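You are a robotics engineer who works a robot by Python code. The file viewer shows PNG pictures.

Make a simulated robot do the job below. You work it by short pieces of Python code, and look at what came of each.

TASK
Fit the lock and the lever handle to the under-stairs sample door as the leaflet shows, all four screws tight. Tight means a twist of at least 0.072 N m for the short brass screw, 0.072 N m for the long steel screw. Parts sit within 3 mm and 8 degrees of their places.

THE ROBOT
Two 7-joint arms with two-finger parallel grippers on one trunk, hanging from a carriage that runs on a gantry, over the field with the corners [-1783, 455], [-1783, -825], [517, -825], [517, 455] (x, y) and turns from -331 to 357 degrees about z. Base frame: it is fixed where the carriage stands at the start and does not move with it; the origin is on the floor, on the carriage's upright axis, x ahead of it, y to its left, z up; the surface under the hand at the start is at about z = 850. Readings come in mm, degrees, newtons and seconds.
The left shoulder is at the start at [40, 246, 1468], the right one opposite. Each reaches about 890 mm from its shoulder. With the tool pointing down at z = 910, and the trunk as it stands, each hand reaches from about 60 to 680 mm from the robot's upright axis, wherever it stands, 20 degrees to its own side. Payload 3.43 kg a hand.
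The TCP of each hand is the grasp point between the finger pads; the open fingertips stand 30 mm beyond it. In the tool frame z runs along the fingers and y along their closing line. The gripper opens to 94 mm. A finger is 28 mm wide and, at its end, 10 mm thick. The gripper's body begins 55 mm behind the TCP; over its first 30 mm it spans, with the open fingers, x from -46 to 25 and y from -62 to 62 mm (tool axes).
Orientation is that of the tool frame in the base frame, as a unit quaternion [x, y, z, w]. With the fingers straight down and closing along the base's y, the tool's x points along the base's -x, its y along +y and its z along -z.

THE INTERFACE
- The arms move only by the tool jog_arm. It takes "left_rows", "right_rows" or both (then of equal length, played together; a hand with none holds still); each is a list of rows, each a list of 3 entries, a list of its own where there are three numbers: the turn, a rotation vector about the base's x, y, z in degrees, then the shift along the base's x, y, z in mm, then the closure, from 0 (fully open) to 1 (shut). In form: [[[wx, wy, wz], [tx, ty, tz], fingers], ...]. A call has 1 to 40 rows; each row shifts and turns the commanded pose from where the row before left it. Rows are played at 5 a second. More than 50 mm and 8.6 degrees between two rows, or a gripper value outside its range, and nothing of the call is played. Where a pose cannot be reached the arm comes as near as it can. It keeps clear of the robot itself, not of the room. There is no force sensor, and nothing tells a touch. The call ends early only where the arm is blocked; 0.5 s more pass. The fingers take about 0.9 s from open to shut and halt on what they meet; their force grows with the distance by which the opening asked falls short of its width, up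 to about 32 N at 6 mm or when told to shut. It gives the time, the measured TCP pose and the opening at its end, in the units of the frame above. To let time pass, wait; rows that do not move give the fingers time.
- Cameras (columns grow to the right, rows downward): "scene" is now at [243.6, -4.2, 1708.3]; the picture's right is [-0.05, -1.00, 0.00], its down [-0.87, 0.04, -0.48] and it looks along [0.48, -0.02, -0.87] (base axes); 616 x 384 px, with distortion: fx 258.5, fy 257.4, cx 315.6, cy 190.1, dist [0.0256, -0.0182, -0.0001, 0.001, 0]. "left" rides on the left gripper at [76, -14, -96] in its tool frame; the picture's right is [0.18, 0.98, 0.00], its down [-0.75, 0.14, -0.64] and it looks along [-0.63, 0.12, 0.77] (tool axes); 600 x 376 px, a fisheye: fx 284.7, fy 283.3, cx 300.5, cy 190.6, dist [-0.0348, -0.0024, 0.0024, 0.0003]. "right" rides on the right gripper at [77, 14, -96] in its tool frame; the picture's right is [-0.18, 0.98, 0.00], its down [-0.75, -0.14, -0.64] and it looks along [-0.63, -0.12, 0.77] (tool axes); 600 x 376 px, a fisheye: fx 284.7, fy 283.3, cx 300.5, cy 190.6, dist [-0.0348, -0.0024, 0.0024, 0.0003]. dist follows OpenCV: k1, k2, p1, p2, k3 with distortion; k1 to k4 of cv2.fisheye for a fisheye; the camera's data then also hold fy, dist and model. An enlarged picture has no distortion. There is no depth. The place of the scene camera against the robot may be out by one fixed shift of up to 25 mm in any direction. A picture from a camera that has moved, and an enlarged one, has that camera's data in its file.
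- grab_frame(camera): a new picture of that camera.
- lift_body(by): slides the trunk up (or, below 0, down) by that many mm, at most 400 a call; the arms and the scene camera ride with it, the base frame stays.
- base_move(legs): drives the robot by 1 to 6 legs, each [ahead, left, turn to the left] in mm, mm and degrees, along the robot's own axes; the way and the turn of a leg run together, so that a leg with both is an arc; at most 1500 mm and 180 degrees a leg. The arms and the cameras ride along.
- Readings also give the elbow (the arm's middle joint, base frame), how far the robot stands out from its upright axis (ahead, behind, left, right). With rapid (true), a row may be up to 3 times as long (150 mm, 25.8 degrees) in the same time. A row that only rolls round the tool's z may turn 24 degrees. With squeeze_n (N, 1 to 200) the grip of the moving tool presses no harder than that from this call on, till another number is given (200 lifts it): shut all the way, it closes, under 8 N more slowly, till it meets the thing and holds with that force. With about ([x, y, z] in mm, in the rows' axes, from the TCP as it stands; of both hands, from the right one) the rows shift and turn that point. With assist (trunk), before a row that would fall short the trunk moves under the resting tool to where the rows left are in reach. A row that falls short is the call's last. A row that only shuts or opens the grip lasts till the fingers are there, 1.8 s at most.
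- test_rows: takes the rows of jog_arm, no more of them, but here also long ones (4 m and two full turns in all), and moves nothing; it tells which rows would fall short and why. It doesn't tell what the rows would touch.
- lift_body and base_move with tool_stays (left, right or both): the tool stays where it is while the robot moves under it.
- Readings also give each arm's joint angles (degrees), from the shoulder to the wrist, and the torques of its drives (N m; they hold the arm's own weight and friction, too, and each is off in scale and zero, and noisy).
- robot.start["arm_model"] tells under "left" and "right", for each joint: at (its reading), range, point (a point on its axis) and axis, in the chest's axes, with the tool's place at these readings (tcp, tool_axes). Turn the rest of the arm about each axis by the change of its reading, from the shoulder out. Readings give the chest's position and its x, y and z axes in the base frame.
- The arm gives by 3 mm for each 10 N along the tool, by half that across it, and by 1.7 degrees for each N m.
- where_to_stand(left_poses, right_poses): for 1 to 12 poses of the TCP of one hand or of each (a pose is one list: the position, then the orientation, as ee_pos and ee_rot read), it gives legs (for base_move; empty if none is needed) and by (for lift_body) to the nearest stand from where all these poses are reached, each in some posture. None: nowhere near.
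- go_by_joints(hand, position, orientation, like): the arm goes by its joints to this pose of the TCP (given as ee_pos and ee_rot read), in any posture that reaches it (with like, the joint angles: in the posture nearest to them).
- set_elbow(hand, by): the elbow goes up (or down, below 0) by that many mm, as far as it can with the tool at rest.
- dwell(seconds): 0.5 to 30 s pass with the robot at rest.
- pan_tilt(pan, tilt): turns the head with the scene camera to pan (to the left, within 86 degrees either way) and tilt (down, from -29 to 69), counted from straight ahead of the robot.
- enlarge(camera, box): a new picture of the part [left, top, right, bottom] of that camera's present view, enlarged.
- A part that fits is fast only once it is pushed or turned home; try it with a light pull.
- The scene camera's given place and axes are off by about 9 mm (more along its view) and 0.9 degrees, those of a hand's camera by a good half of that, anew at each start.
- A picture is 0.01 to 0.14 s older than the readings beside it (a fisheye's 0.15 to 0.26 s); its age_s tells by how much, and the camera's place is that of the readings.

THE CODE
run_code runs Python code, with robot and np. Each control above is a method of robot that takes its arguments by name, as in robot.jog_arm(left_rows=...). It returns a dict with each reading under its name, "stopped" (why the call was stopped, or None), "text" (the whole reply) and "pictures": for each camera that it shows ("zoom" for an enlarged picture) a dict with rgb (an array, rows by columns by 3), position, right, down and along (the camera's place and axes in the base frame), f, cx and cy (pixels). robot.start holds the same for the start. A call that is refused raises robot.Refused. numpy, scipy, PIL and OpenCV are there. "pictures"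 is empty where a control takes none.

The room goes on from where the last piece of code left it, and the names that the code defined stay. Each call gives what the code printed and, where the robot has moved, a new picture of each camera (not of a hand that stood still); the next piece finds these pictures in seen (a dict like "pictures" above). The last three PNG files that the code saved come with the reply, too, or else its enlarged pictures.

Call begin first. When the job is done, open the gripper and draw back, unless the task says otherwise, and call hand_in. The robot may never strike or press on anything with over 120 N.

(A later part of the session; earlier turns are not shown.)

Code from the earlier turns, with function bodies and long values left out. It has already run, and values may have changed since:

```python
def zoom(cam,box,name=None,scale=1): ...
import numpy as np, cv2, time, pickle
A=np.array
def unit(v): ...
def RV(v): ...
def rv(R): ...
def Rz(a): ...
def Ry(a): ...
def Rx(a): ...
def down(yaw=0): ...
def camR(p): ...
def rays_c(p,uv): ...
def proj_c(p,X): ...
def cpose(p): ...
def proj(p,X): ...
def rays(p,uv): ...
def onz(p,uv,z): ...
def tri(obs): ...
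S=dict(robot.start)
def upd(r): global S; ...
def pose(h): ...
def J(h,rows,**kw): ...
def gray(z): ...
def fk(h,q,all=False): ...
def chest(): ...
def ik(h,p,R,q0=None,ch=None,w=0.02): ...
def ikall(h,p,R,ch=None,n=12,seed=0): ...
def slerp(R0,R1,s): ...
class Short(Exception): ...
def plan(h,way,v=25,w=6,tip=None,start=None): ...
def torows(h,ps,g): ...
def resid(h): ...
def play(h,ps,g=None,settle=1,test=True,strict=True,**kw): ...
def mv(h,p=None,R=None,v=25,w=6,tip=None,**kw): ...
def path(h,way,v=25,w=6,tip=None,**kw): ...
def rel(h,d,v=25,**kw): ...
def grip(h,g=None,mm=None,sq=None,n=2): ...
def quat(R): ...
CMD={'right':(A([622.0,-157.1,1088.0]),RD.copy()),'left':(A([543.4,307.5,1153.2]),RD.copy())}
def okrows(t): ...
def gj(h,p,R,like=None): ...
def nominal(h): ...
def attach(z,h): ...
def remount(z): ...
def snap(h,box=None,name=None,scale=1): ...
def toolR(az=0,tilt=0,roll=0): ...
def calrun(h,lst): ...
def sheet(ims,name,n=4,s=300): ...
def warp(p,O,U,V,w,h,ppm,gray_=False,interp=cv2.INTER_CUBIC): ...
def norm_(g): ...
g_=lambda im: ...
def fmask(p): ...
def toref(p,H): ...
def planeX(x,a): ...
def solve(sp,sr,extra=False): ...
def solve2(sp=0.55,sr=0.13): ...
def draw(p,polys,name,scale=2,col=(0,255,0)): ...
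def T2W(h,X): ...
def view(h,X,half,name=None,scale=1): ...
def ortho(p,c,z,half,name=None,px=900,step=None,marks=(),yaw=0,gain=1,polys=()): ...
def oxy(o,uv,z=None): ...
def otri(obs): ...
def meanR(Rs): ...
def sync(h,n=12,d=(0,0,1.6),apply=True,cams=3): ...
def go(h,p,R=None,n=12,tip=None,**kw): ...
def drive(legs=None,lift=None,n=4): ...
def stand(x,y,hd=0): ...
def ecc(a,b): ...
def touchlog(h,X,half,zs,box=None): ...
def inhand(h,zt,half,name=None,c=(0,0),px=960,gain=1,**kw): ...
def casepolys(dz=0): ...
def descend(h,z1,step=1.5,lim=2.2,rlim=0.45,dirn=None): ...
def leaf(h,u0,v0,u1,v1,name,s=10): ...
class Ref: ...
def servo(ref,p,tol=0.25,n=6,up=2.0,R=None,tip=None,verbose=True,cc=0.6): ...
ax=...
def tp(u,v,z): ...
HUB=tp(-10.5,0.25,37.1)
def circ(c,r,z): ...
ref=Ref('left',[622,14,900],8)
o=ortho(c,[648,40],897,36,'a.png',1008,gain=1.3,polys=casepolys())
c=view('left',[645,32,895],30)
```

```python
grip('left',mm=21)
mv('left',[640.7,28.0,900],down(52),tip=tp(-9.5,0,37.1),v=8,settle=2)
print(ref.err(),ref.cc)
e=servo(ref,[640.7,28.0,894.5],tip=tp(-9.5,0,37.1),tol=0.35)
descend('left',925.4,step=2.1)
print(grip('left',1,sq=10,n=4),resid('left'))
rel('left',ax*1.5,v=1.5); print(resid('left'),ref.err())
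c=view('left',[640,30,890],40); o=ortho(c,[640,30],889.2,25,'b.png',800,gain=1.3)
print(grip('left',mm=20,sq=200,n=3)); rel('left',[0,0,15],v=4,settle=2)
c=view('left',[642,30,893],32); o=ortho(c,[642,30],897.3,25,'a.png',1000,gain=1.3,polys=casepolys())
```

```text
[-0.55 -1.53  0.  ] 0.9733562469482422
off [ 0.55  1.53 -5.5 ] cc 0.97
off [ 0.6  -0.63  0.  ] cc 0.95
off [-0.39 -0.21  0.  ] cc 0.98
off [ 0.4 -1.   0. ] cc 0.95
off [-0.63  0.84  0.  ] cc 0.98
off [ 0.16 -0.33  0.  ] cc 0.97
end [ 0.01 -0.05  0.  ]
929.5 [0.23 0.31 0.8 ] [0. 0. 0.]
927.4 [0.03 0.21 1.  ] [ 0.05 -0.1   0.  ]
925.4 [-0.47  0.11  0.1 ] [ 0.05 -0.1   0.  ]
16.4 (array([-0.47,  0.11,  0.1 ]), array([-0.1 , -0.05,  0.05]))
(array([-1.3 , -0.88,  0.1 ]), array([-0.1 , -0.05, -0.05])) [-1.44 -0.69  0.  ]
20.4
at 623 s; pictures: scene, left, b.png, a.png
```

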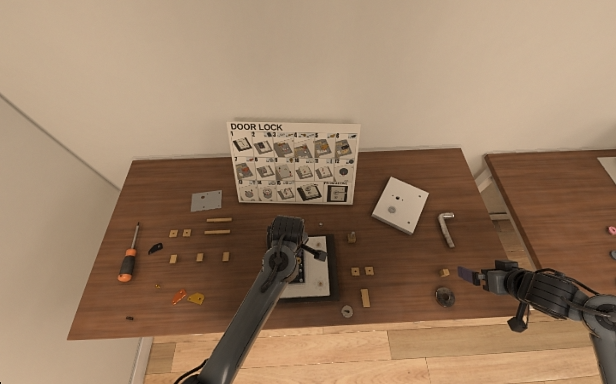

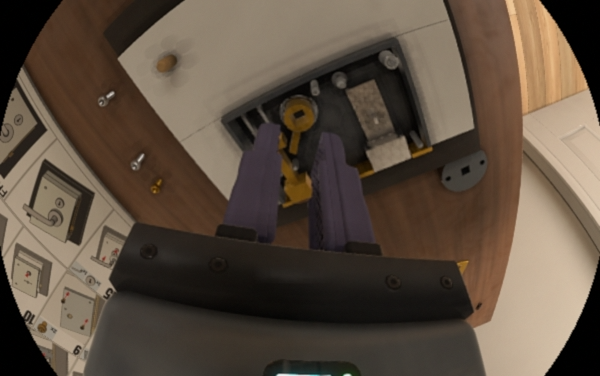

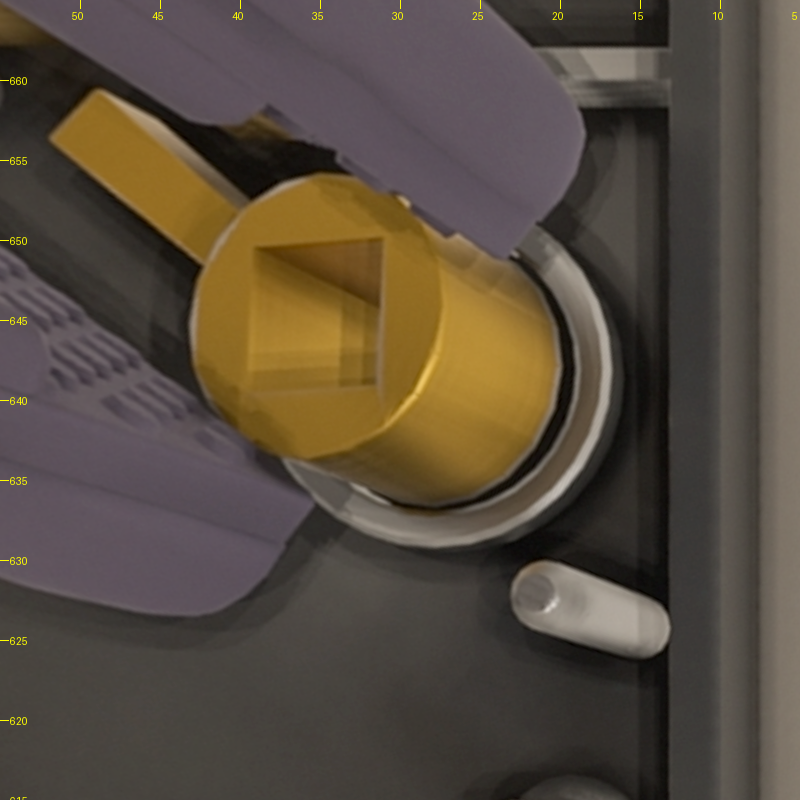

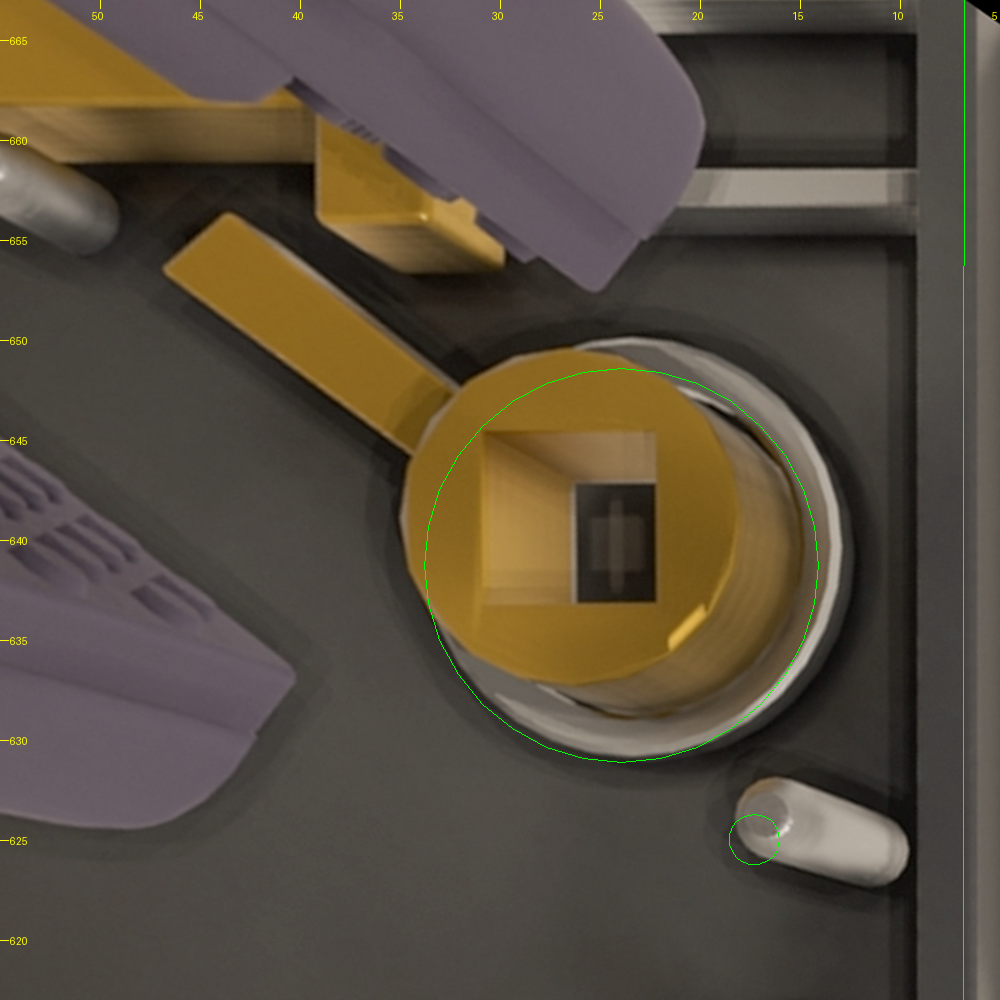

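```python
def servo(ref,p,tol=0.25,n=7,up=2.0,R=None,tip=None,verbose=True,cc=0.6,gain=0.55):
    h=ref.h; p=A(p,float); e=ref.err(); t0=np.zeros(3) if tip is None else A(tip,float)
    cur=lambda: CMD[h][0]+CMD[h][1]@t0
    log=[]
    for i in range(n+1):
        d=p-(cur()+e); log.append('%.2f,%.2f'%tuple(d[:2]))
        if ref.cc<cc: raise Exception('poor match %.2f'%ref.cc)
        if (np.linalg.norm(d[:2])<tol and abs(d[2])<0.01) or i==n: break
        k=1 if np.linalg.norm(d[:2])>2 else gain
        q=cur()+d*[k,k,1]
        play(h,plan(h,[(q+[0,0,up],R),(q,R)],v=2.5,tip=tip),settle=2,test=False); e=ref.err()
    if verbose: print('servo',' | '.join(log),'cc %.2f'%ref.cc)
    return e
rel('left',[0,0,25],v=10)
mv('left',[540,400,950],down(70))
print(go('left',[510,538,900],down(77),v=10),S['left_joint angles'])
c=view('left',[508,526,854],24); o=ortho(c,[508,526],854,18,'a.png',900,gain=1.5)
```

```text
(array([-1.59, -0.38,  0.95]), array([0.01, 0.03, 0.12])) [2.3, 2.1, 47.6, 85.4, 9.1, -88.4, 20.6]
at 638 s; pictures: scene, left, a.png
```

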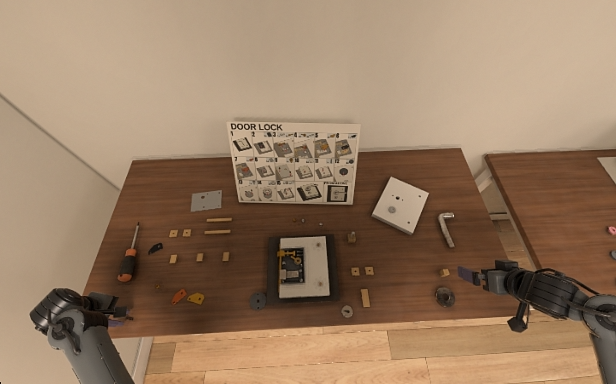

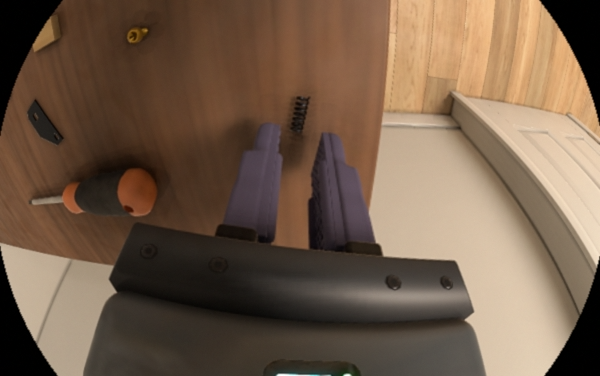

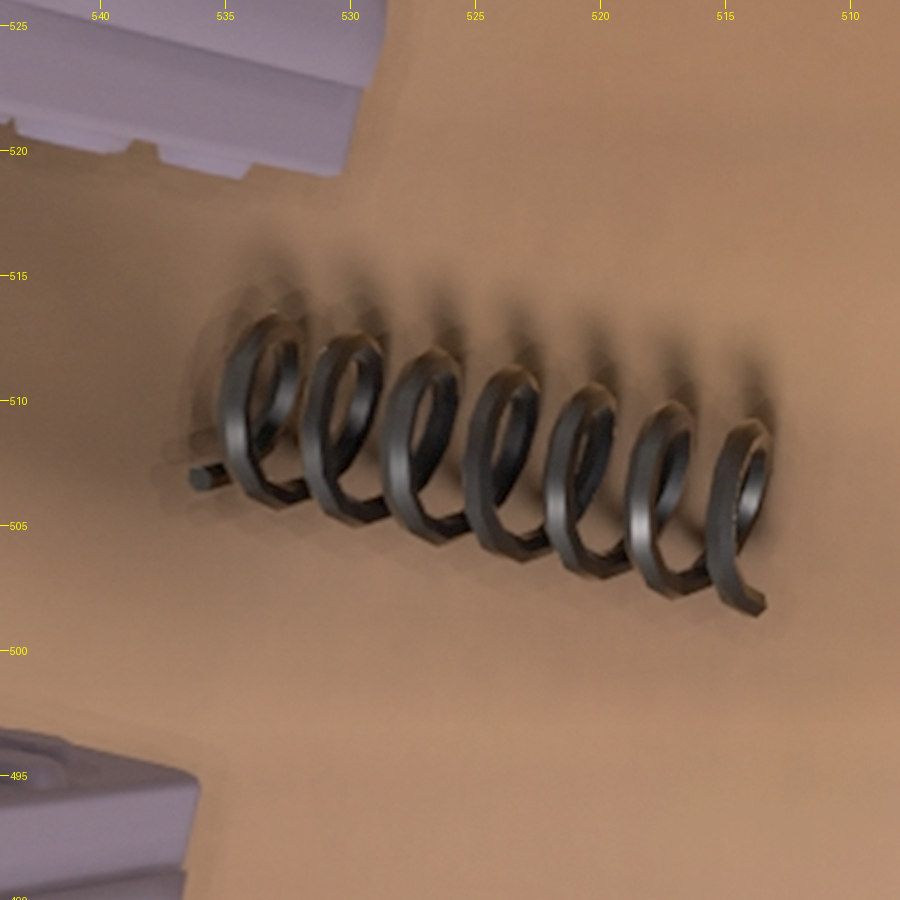

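```python
ax=Rz(77.5)@[1,0,0]; g=A([507.7,524.3,0])+ax*11
grip('left',mm=16)
mv('left',[g[0],g[1],888],down(77.5),v=4); mv('left',[g[0],g[1],881.0],v=2)
print(grip('left',1,sq=12,n=4),resid('left'))
rel('left',[0,0,10],v=3); rel('left',[0,0,45],v=10,settle=2); print(S['left_opening'])
oh=inhand('left',27,18,'a.png',(-12,0),px=900,gain=1.5)
```

```text
7.1 (array([-0.98,  0.36,  0.4 ]), array([0.  , 0.  , 0.07]))
7.1
at 646 s; pictures: scene, left, a.png
```

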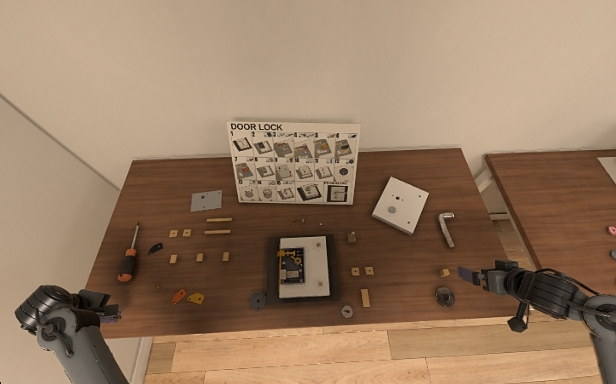

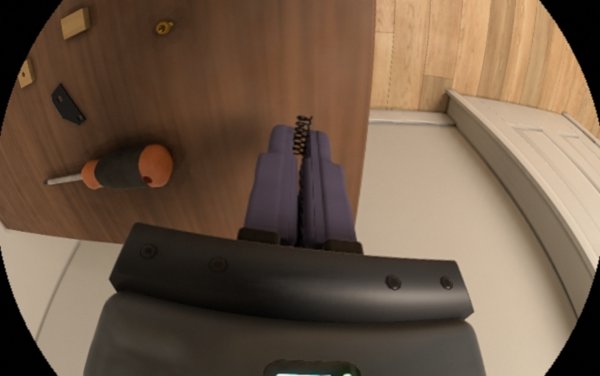

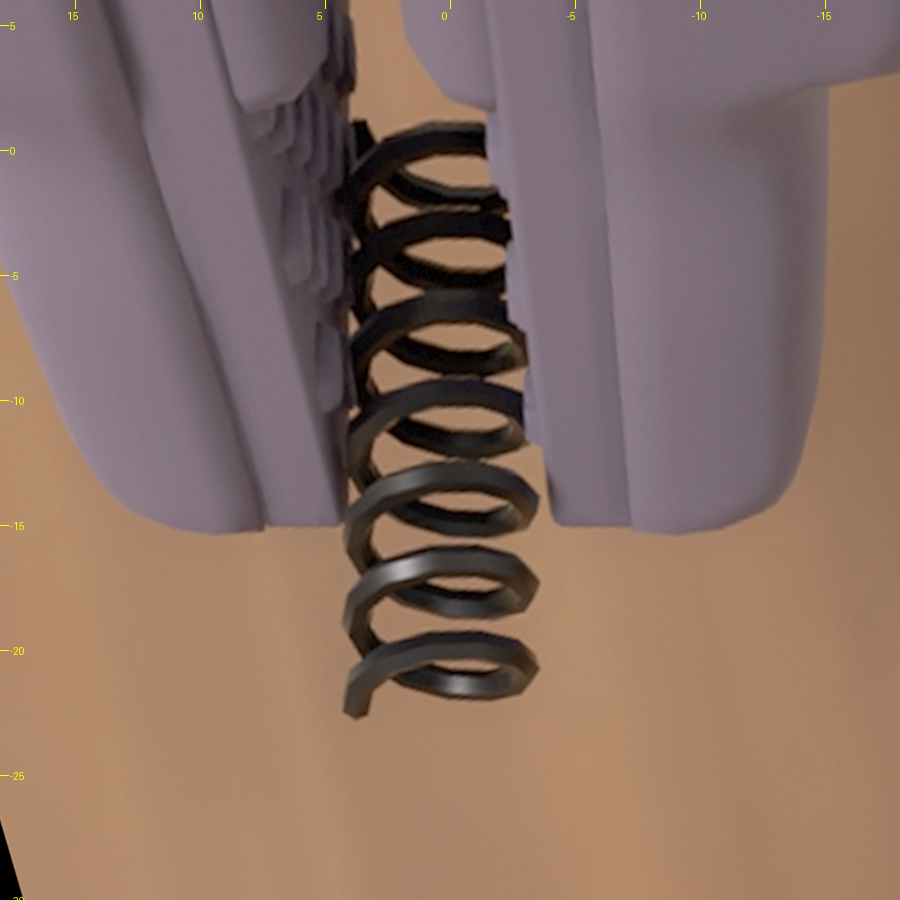

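```python
SP=tp(-10.7,0.3,27)
mv('left',[600,250,965],down(85)); mv('left',[664.0,22.3,925],down(90),tip=SP)
print(go('left',[664.0,22.3,910],down(90),tip=SP,v=8),S['left_joint angles'])
mv('left',[664.0,22.3,904],tip=SP,v=2,settle=2)
c=view('left',[660,24,895],34); o=ortho(c,[660,24],891.4,25,'a.png',1000,gain=1.4,polys=casepolys())
```

```text
(array([ 0.03,  0.33, -0.77]), array([ 0.05, -0.07, -0.1 ])) [12.7, -6.2, -29.9, 77.7, 31.2, -92.0, 89.3]
at 662 s; pictures: scene, left, a.png
```

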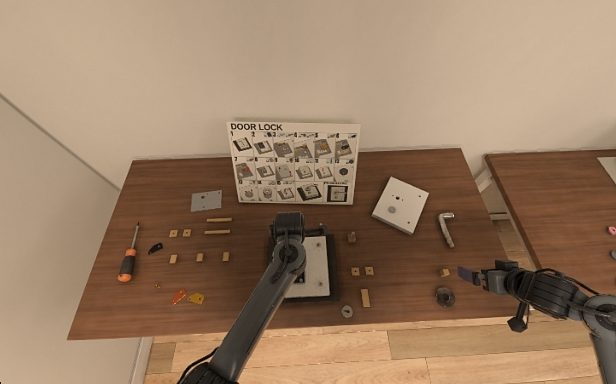

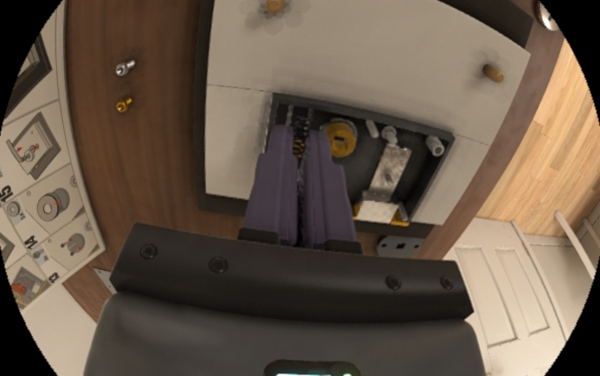

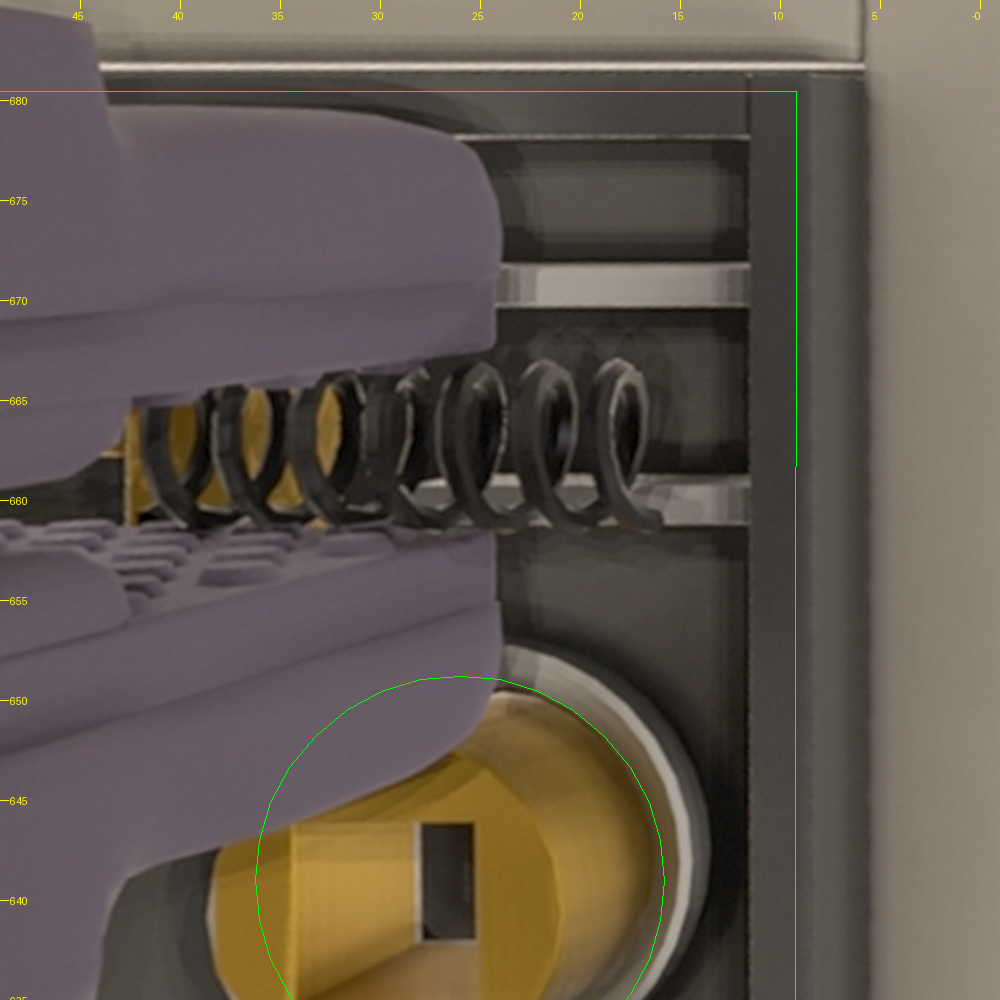

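```python
ref=Ref('left',[677,10,897],8)
e=servo(ref,[665.3,21.7,901.4],tip=SP,tol=0.3)
c=view('left',[660,24,895],34); o=ortho(c,[660,24],898,25,'b.png',800,gain=1.4)
print(resid('left'),grip('left',mm=12,sq=200,n=3)); rel('left',[0,0,15],v=4); grip('left',0)
mv('left',[680,30,940],down(0),settle=2)
c=view('left',[660,28,893],32); o=ortho(c,[660,28],891.4,25,'a.png',1000,gain=1.5)
```

```text
servo 1.30,-0.60 | 1.14,0.41 | 0.81,-0.77 | 0.34,0.37 | 0.10,-0.49 | -0.67,0.07 | -0.02,0.27 cc 0.96
(array([-1.46,  0.85, -1.  ]), array([ 0.08, -0.08, -0.16])) 11.7
at 674 s; pictures: scene, left, b.png, a.png
```

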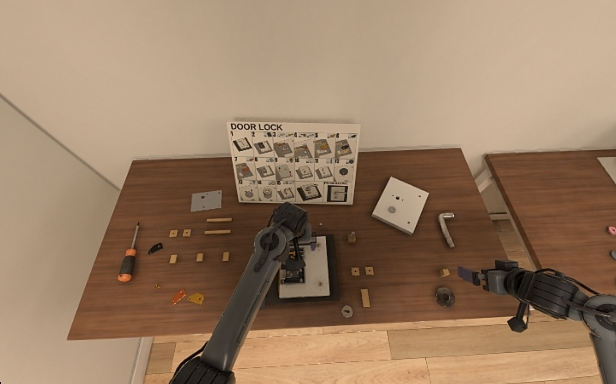

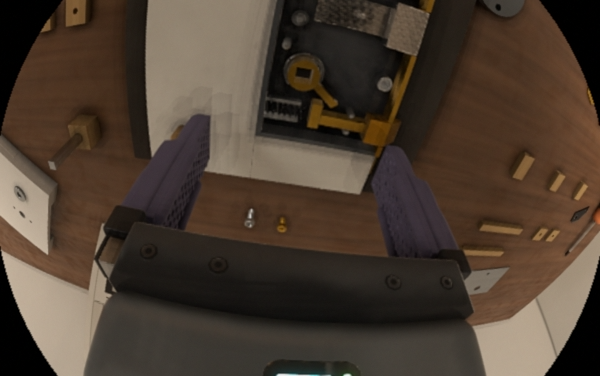

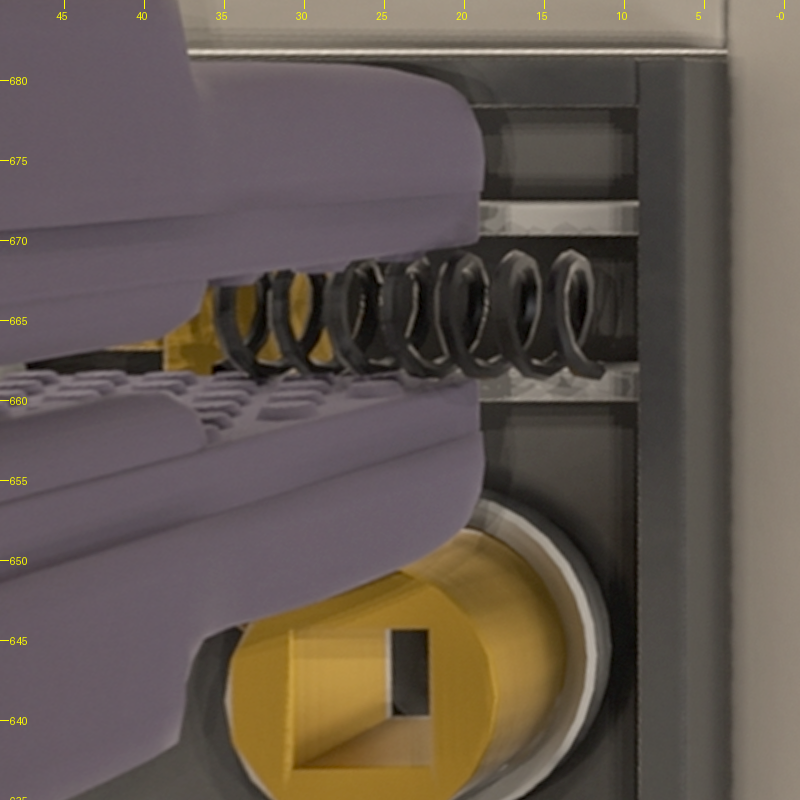

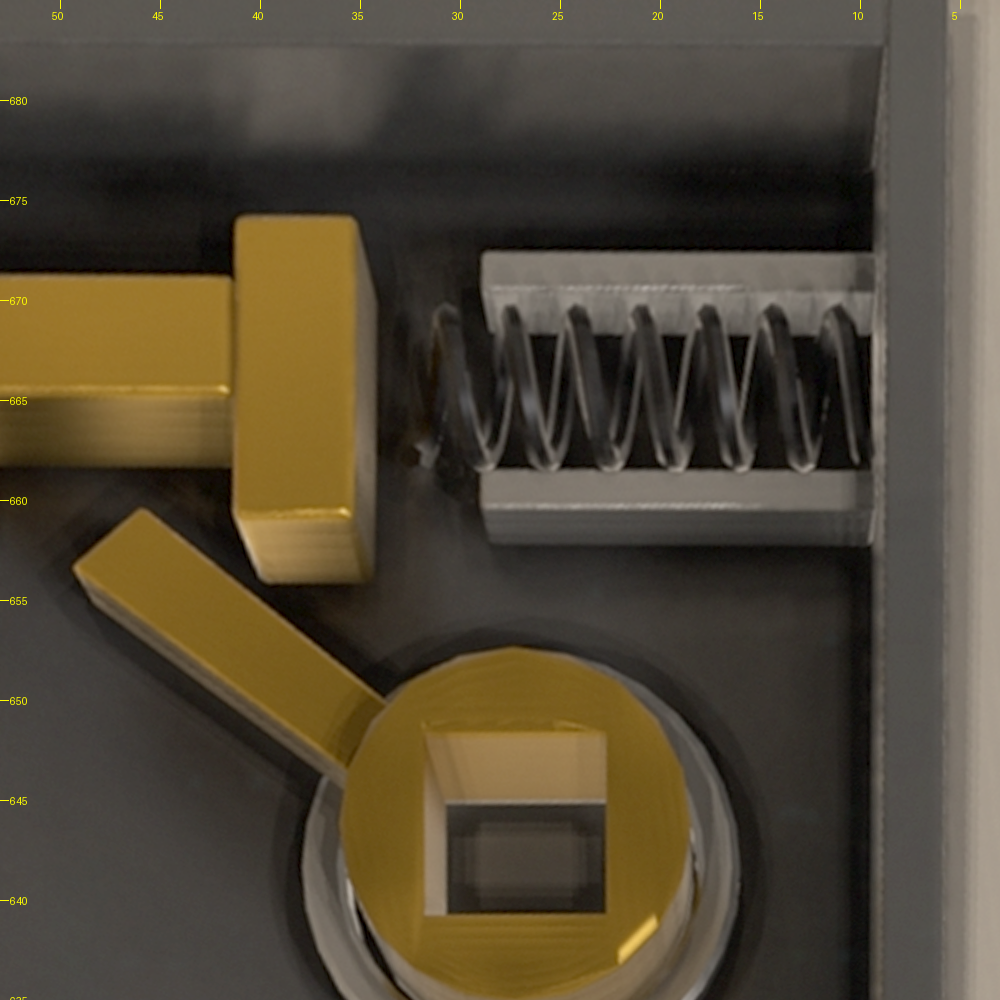

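```python
CORN=tp(-14,0,30)
grip('left',1)
mv('left',[664.8,17,925],toolR(45,15,0),tip=CORN); 
print(go('left',[664.8,17,905],toolR(90,30,0),tip=CORN,v=10),S['left_joint angles'])
mv('left',[664.8,17,897],tip=CORN,v=2,settle=2)
c=view('left',[660,20,895],30); o=ortho(c,[660,20],898.2,25,'a.png',800,gain=1.5,polys=casepolys())
```

```text
(array([-0.48, -0.31,  0.89]), array([0.11, 0.11, 0.26])) [31.5, -7.0, -63.7, 54.1, 36.7, -104.1, 107.3]
at 689 s; pictures: scene, left, a.png
```

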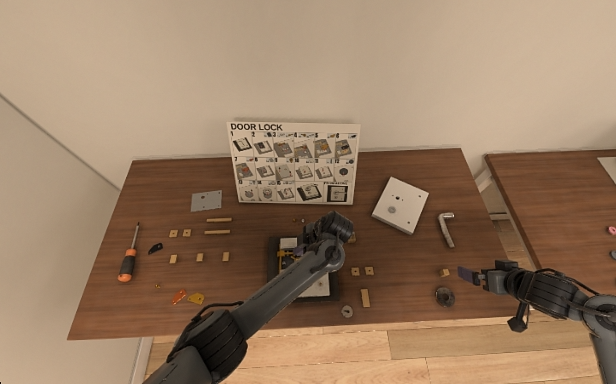

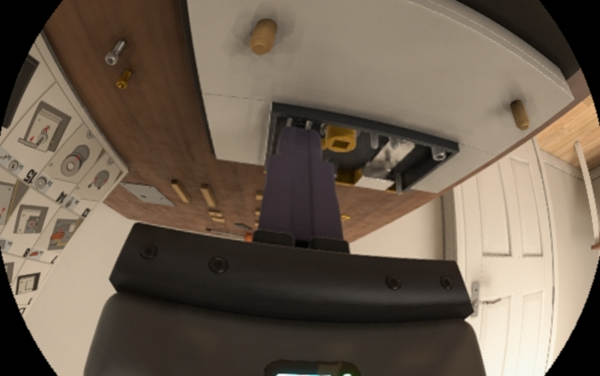

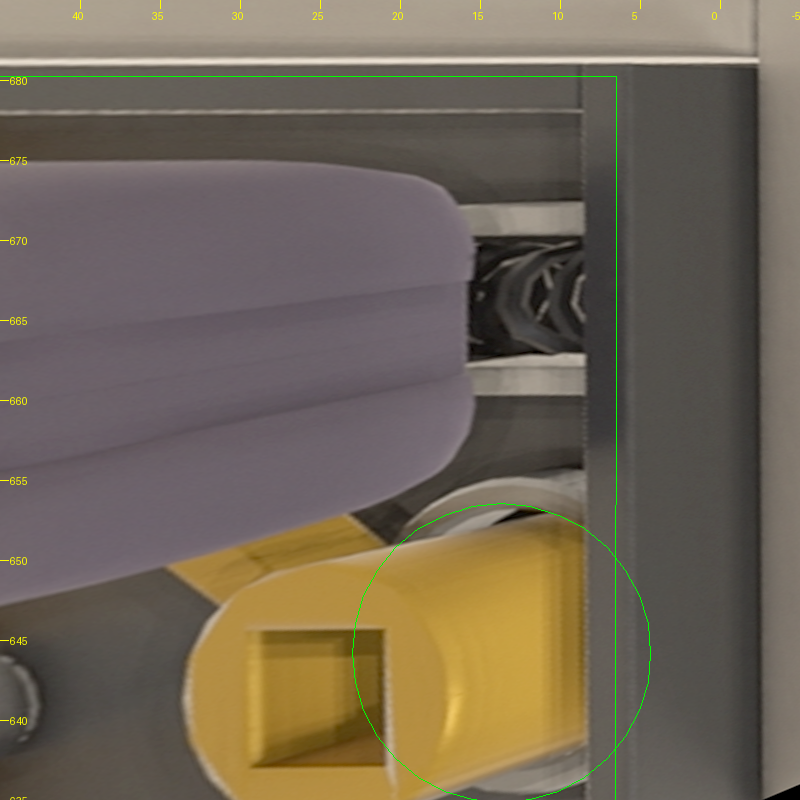

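```python
mv('left',[665.2,17,892.6],tip=CORN,v=1.1,settle=2); print(resid('left'))
mv('left',[665.2,18.7,892.6],tip=CORN,v=1.7,settle=2); print(resid('left'))
mv('left',[665.2,18.7,915],tip=CORN,v=4)
mv('left',[665,25,925],toolR(45,10,0),tip=CORN); grip('left',0)
mv('left',[680,30,940],down(0),settle=2)
c=view('left',[660,28,893],32); o=ortho(c,[660,28],891.4,25,'a.png',1000,gain=1.5)
```

```text
(array([ 0.3 , -0.12,  2.72]), array([ 0.08,  0.01, -0.33]))
(array([ 0.2 , -0.52,  1.82]), array([-0.08,  0.01, -0.33]))
at 699 s; pictures: scene, left, a.png
```

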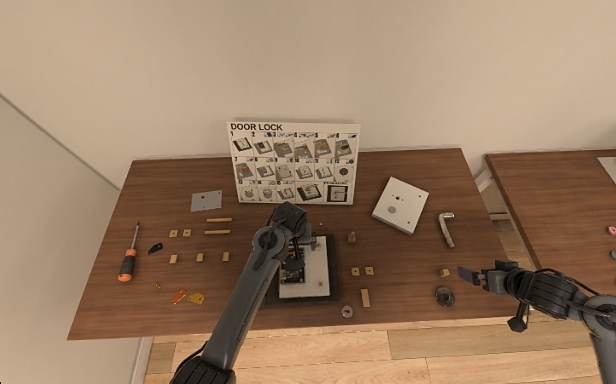

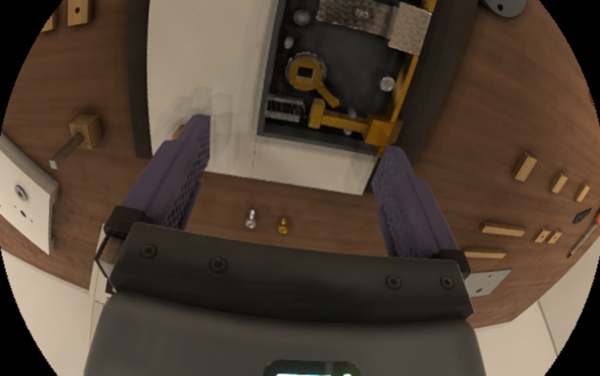

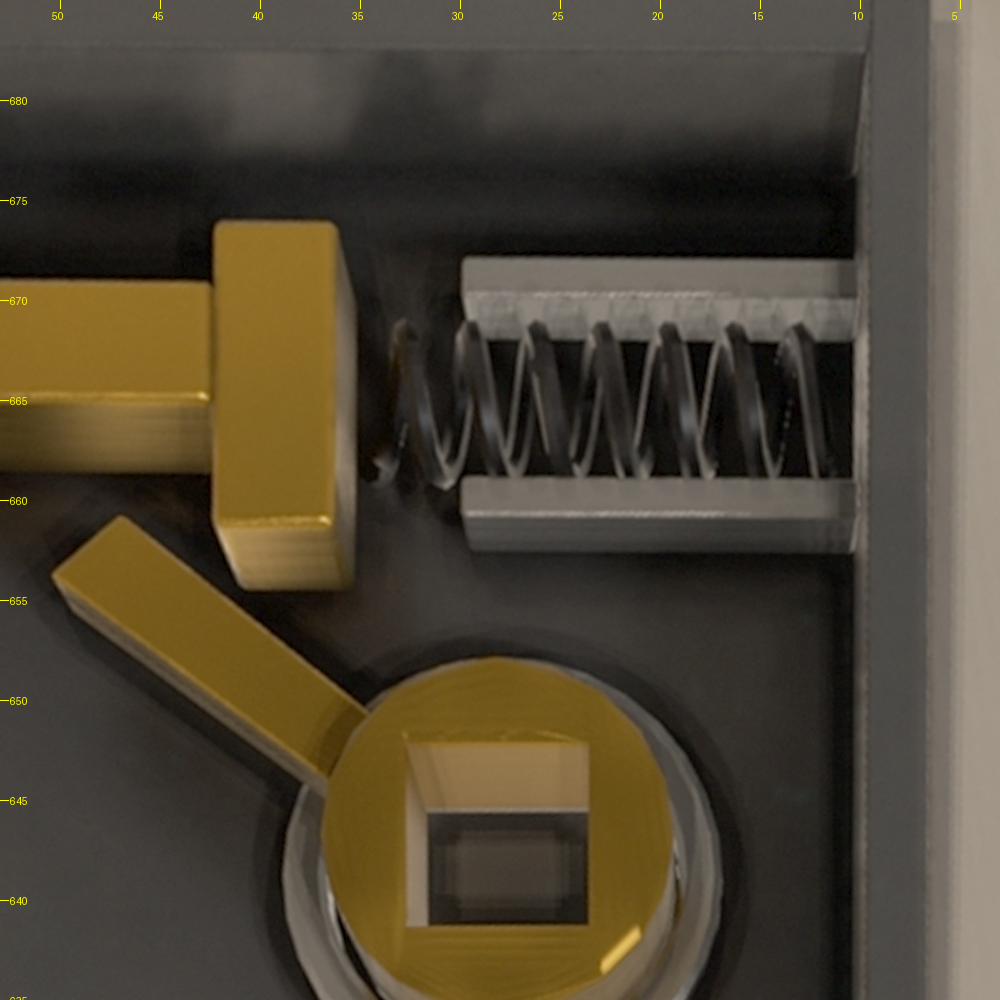

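```python
mv('left',[600,250,960],down(-30)); grip('left',mm=42)
print(go('left',[552,344,900],down(-107.9),v=12),S['left_joint angles'])
c=view('left',[552,344,852],38); o=ortho(c,[552,344],852,30,'a.png',960,gain=1.2)
```

```text
(array([-0.29, -0.03, -0.35]), array([0.16, 0.13, 0.1 ])) [-3.3, 0.7, 30.5, 91.7, -70.3, -87.8, -67.8]
at 713 s; pictures: scene, left, a.png
```

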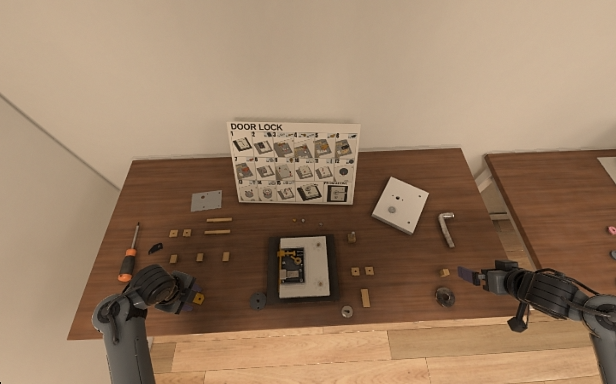

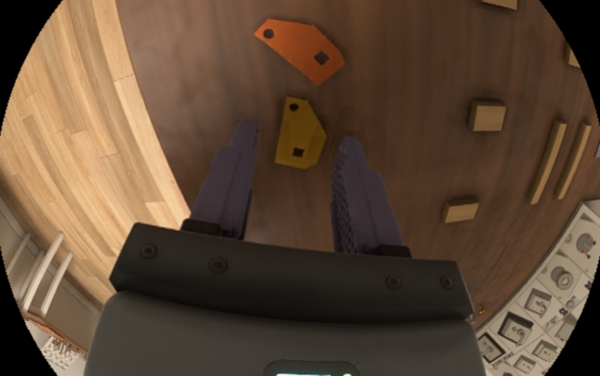

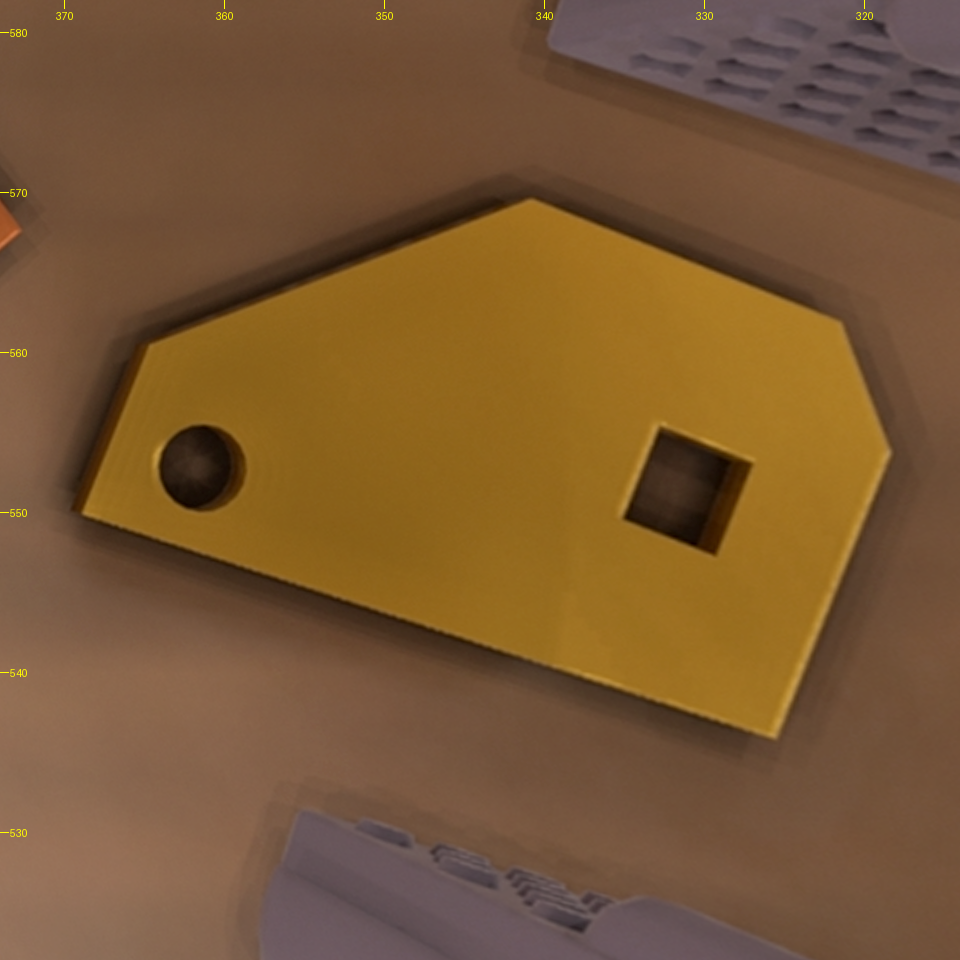

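```python
def levergrasp(o,a,f,cc,piv,along=18):
    a,f,cc,piv=[oxy(o,v) for v in(a,f,cc,piv)]; u=unit(f-a); n=np.cross([0,0,1],u); w=(cc-a)@n
    g=a+u*((piv-a)@u+along)+n*w/2; yaw=np.degrees(np.arctan2(u[1],u[0])); print('width',w,'yaw',yaw,g); return g,yaw,abs(w)
def pickflat(h,g,yaw,w,zt=878.6,sq=200):
    grip(h,mm=w+7)
    mv(h,[g[0],g[1],886],down(yaw),v=4); mv(h,[g[0],g[1],zt],v=1.5)
    print(grip(h,1,sq=sq,n=3),resid(h))
    rel(h,[0,0,10],v=2); rel(h,[0,0,40],v=10,settle=2); print(S[h+'_opening'])
g,yaw,w=levergrasp(o,(82,513),(776,739),(531,198),(200,467))
pickflat('left',g,yaw,w)
oh=inhand('left',28,30,'a.png',(0,0),px=960,gain=1.2)
```

```text
width 27.409287296457634 yaw -108.03775740736756 [555.5  341.69 852.  ]
26.4 (array([1.  , 0.11, 1.6 ]), array([-0.07,  0.09, -0.35]))
26.4
at 720 s; pictures: scene, left, a.png
```

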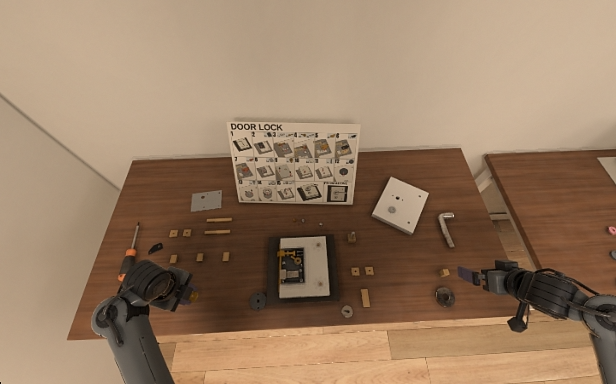

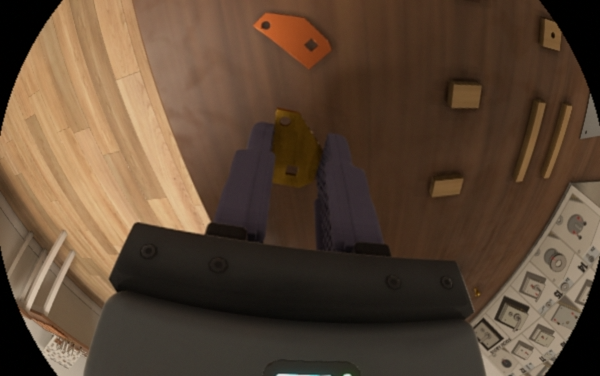

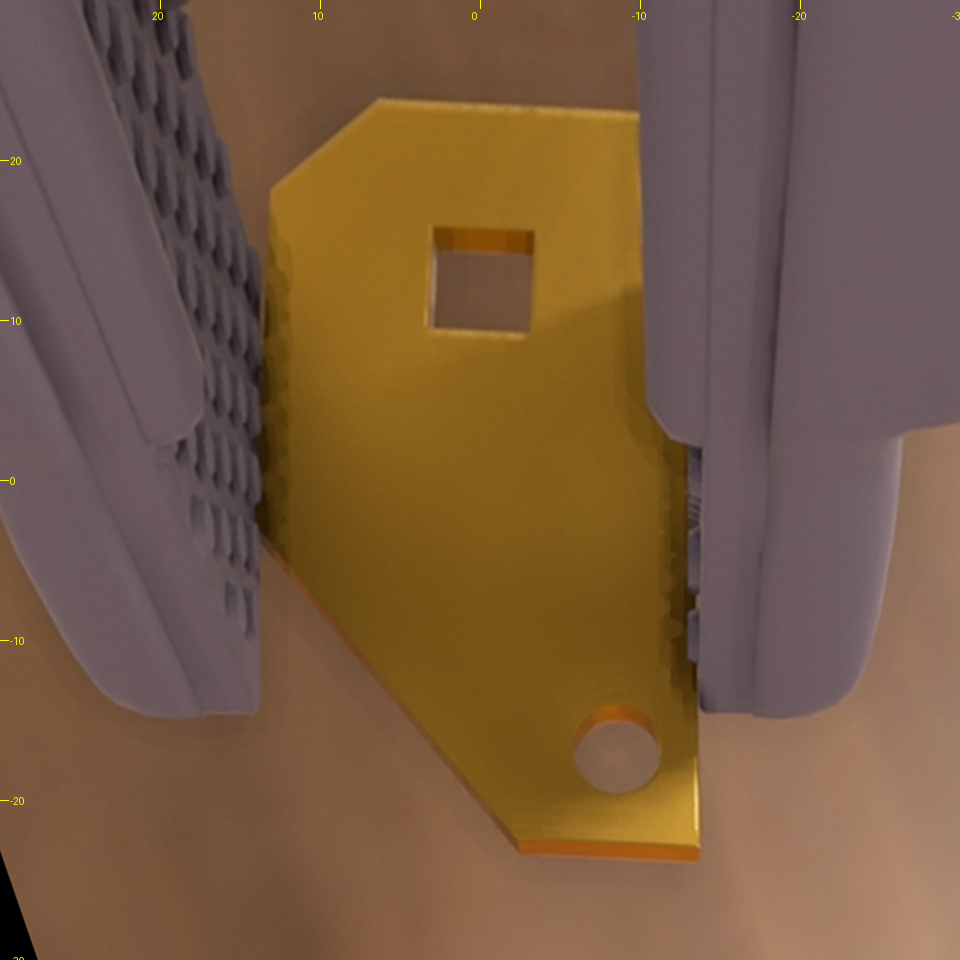

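```python
def levertool(oh,piv,sq):
    a=oxy(oh,piv); b=oxy(oh,sq); ang=np.degrees(np.arctan2(b[1]-a[1],b[0]-a[0])); print('in hand',a,b,np.linalg.norm(b-a),ang)
    return tp(a[0],a[1],30),tp(b[0],b[1],30),108.1-ang
PV,SQ,yaw=levertool(oh,(617,749),(481,281))
def leverhover(PV,SQ,yaw):
    mv('left',[590,200,965],down(0)); mv('left',[610.85,19.34,925],down(yaw),tip=PV)
    print(go('left',[610.85,19.34,910],down(yaw),tip=PV,v=8),S['left_joint angles'])
    mv('left',[610.85,19.34,903.5],tip=PV,v=2,settle=2)
    c=view('left',[604,32,898],36); return ortho(c,[604,32],898,28,'a.png',1008,gain=1.4,polys=casepolys())
o=leverhover(PV,SQ,yaw)
```

```text
in hand [-16.81  -8.56 -28.  ] [ 12.44  -0.06 -28.  ] 30.460014773469826 16.20377421489076
(array([ 0.17, -0.68,  0.56]), array([ 0.14, -0.1 , -0.22])) [3.8, -0.4, -34.2, 91.1, 26.2, -94.7, 100.4]
at 738 s; pictures: scene, left, a.png
```

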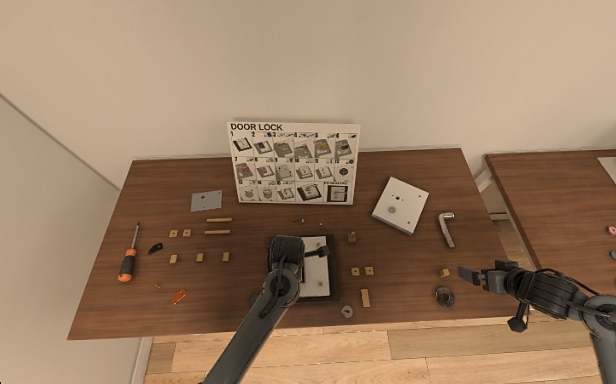

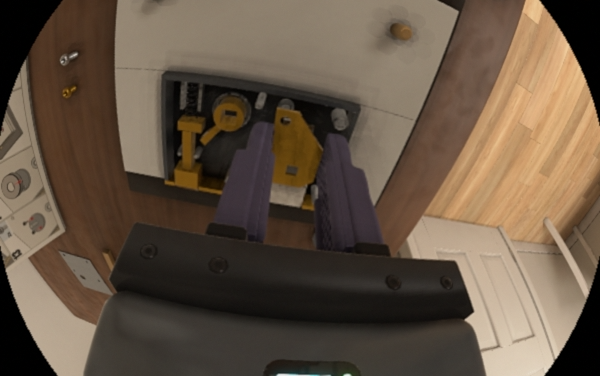

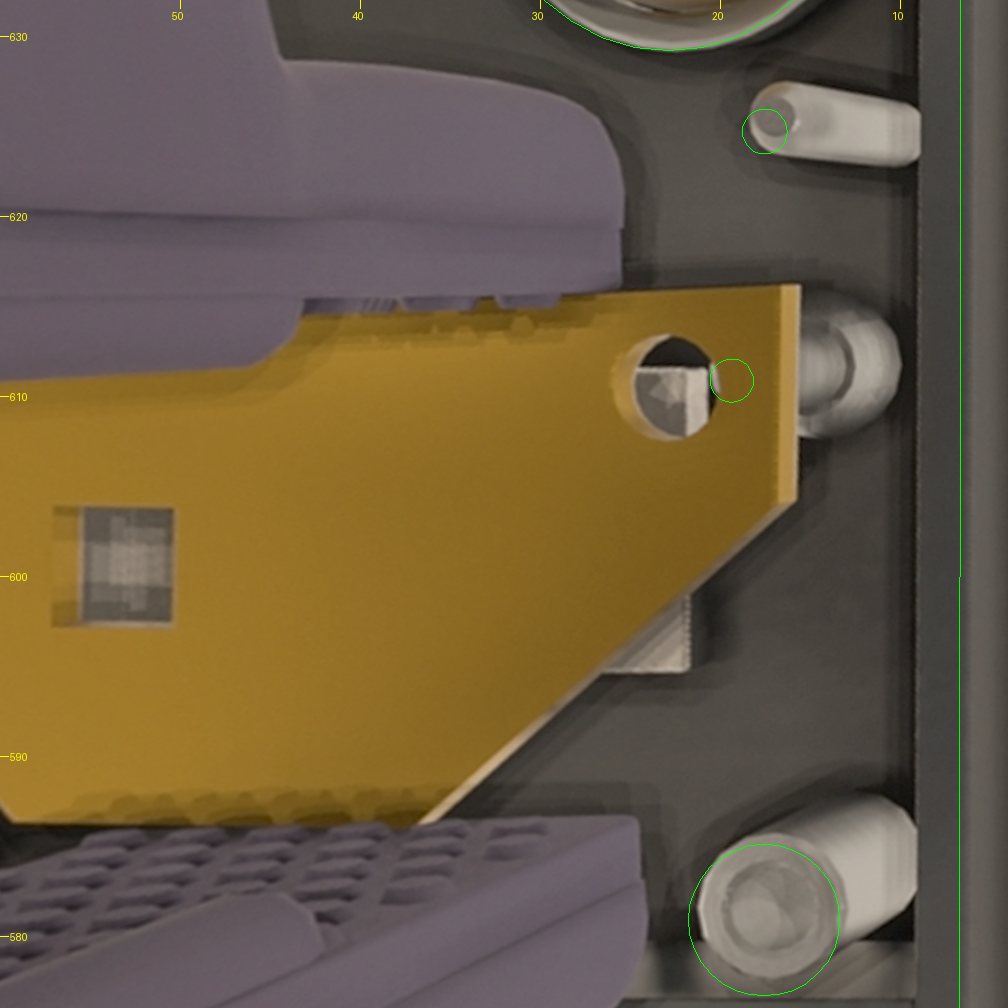

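```python
ref=Ref('left',[582,15,897],8)
e=servo(ref,[611.6,18.9,898.6],tip=PV,tol=0.3)
c=view('left',[604,32,898],36); o=ortho(c,[604,32],898,28,'a.png',1008,gain=1.4); print(resid('left'))
```

```text
servo 0.75,-0.44 | -0.57,0.12 | 0.42,0.47 | 0.31,-0.90 | -0.87,-0.04 | 0.45,-0.17 | 0.70,-0.24 | -0.34,-0.31 cc 0.92
(array([-0.89, -0.2 , -0.5 ]), array([-0.4 , -0.09,  0.21]))
at 745 s; pictures: scene, left, a.png
```

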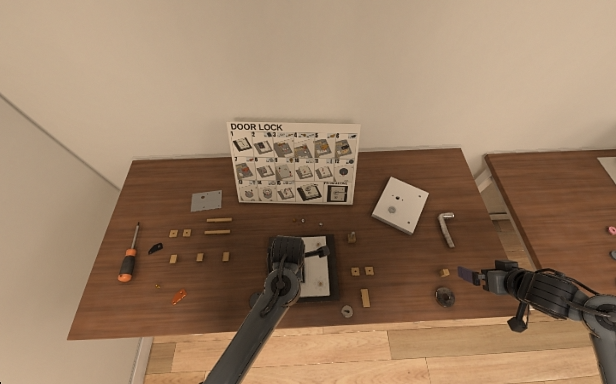

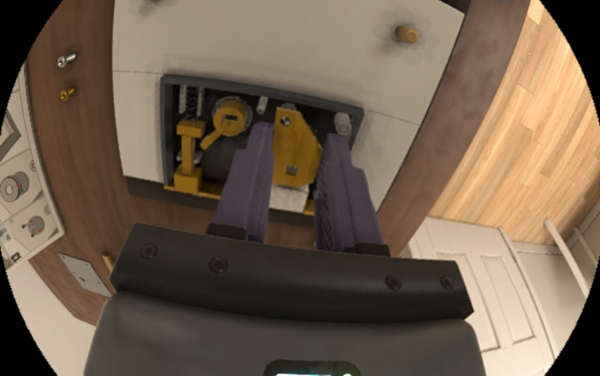

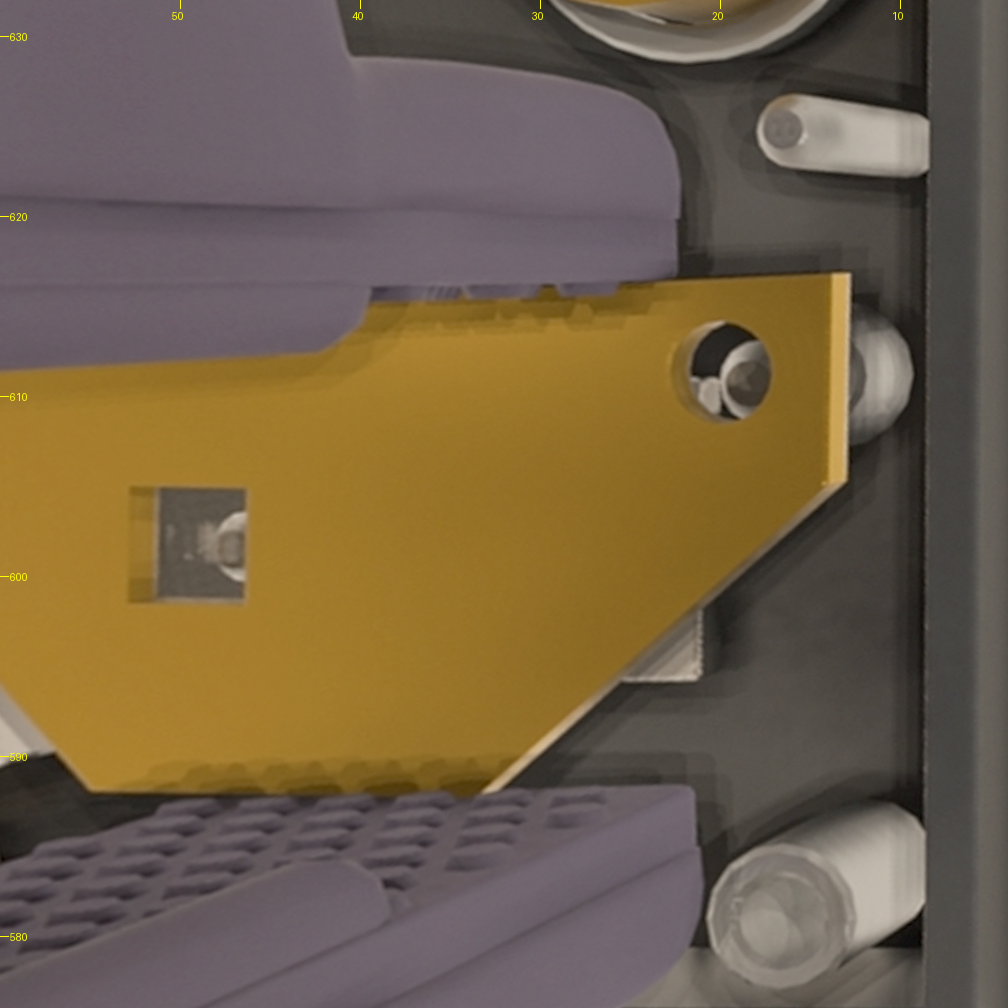

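```python
def leverdrop(dz=3,op=None):
    descend('left',CMD['left'][0][2]-dz,step=1.5)
    print(grip('left',mm=op or S['left_opening']+3.6,n=3),resid('left')); rel('left',[0,0,12],v=3,settle=2)
    grip('left',mm=50); rel('left',[0,6,6],v=6,settle=2)
    c=view('left',[604,34,893],40); return ortho(c,[604,36],891,32,'a.png',960,gain=1.4)
o=leverdrop()
```

```text
927.1 [ 0.31 -1.    0.6 ] [0.08 0.08 0.  ]
925.6 [ 0.41 -1.    1.9 ] [-0.17  0.32 -0.  ]
29.7 (array([ 2.01, -1.4 ,  2.2 ]), array([-0.09,  0.24,  0.21]))
at 750 s; pictures: scene, left, a.png
```

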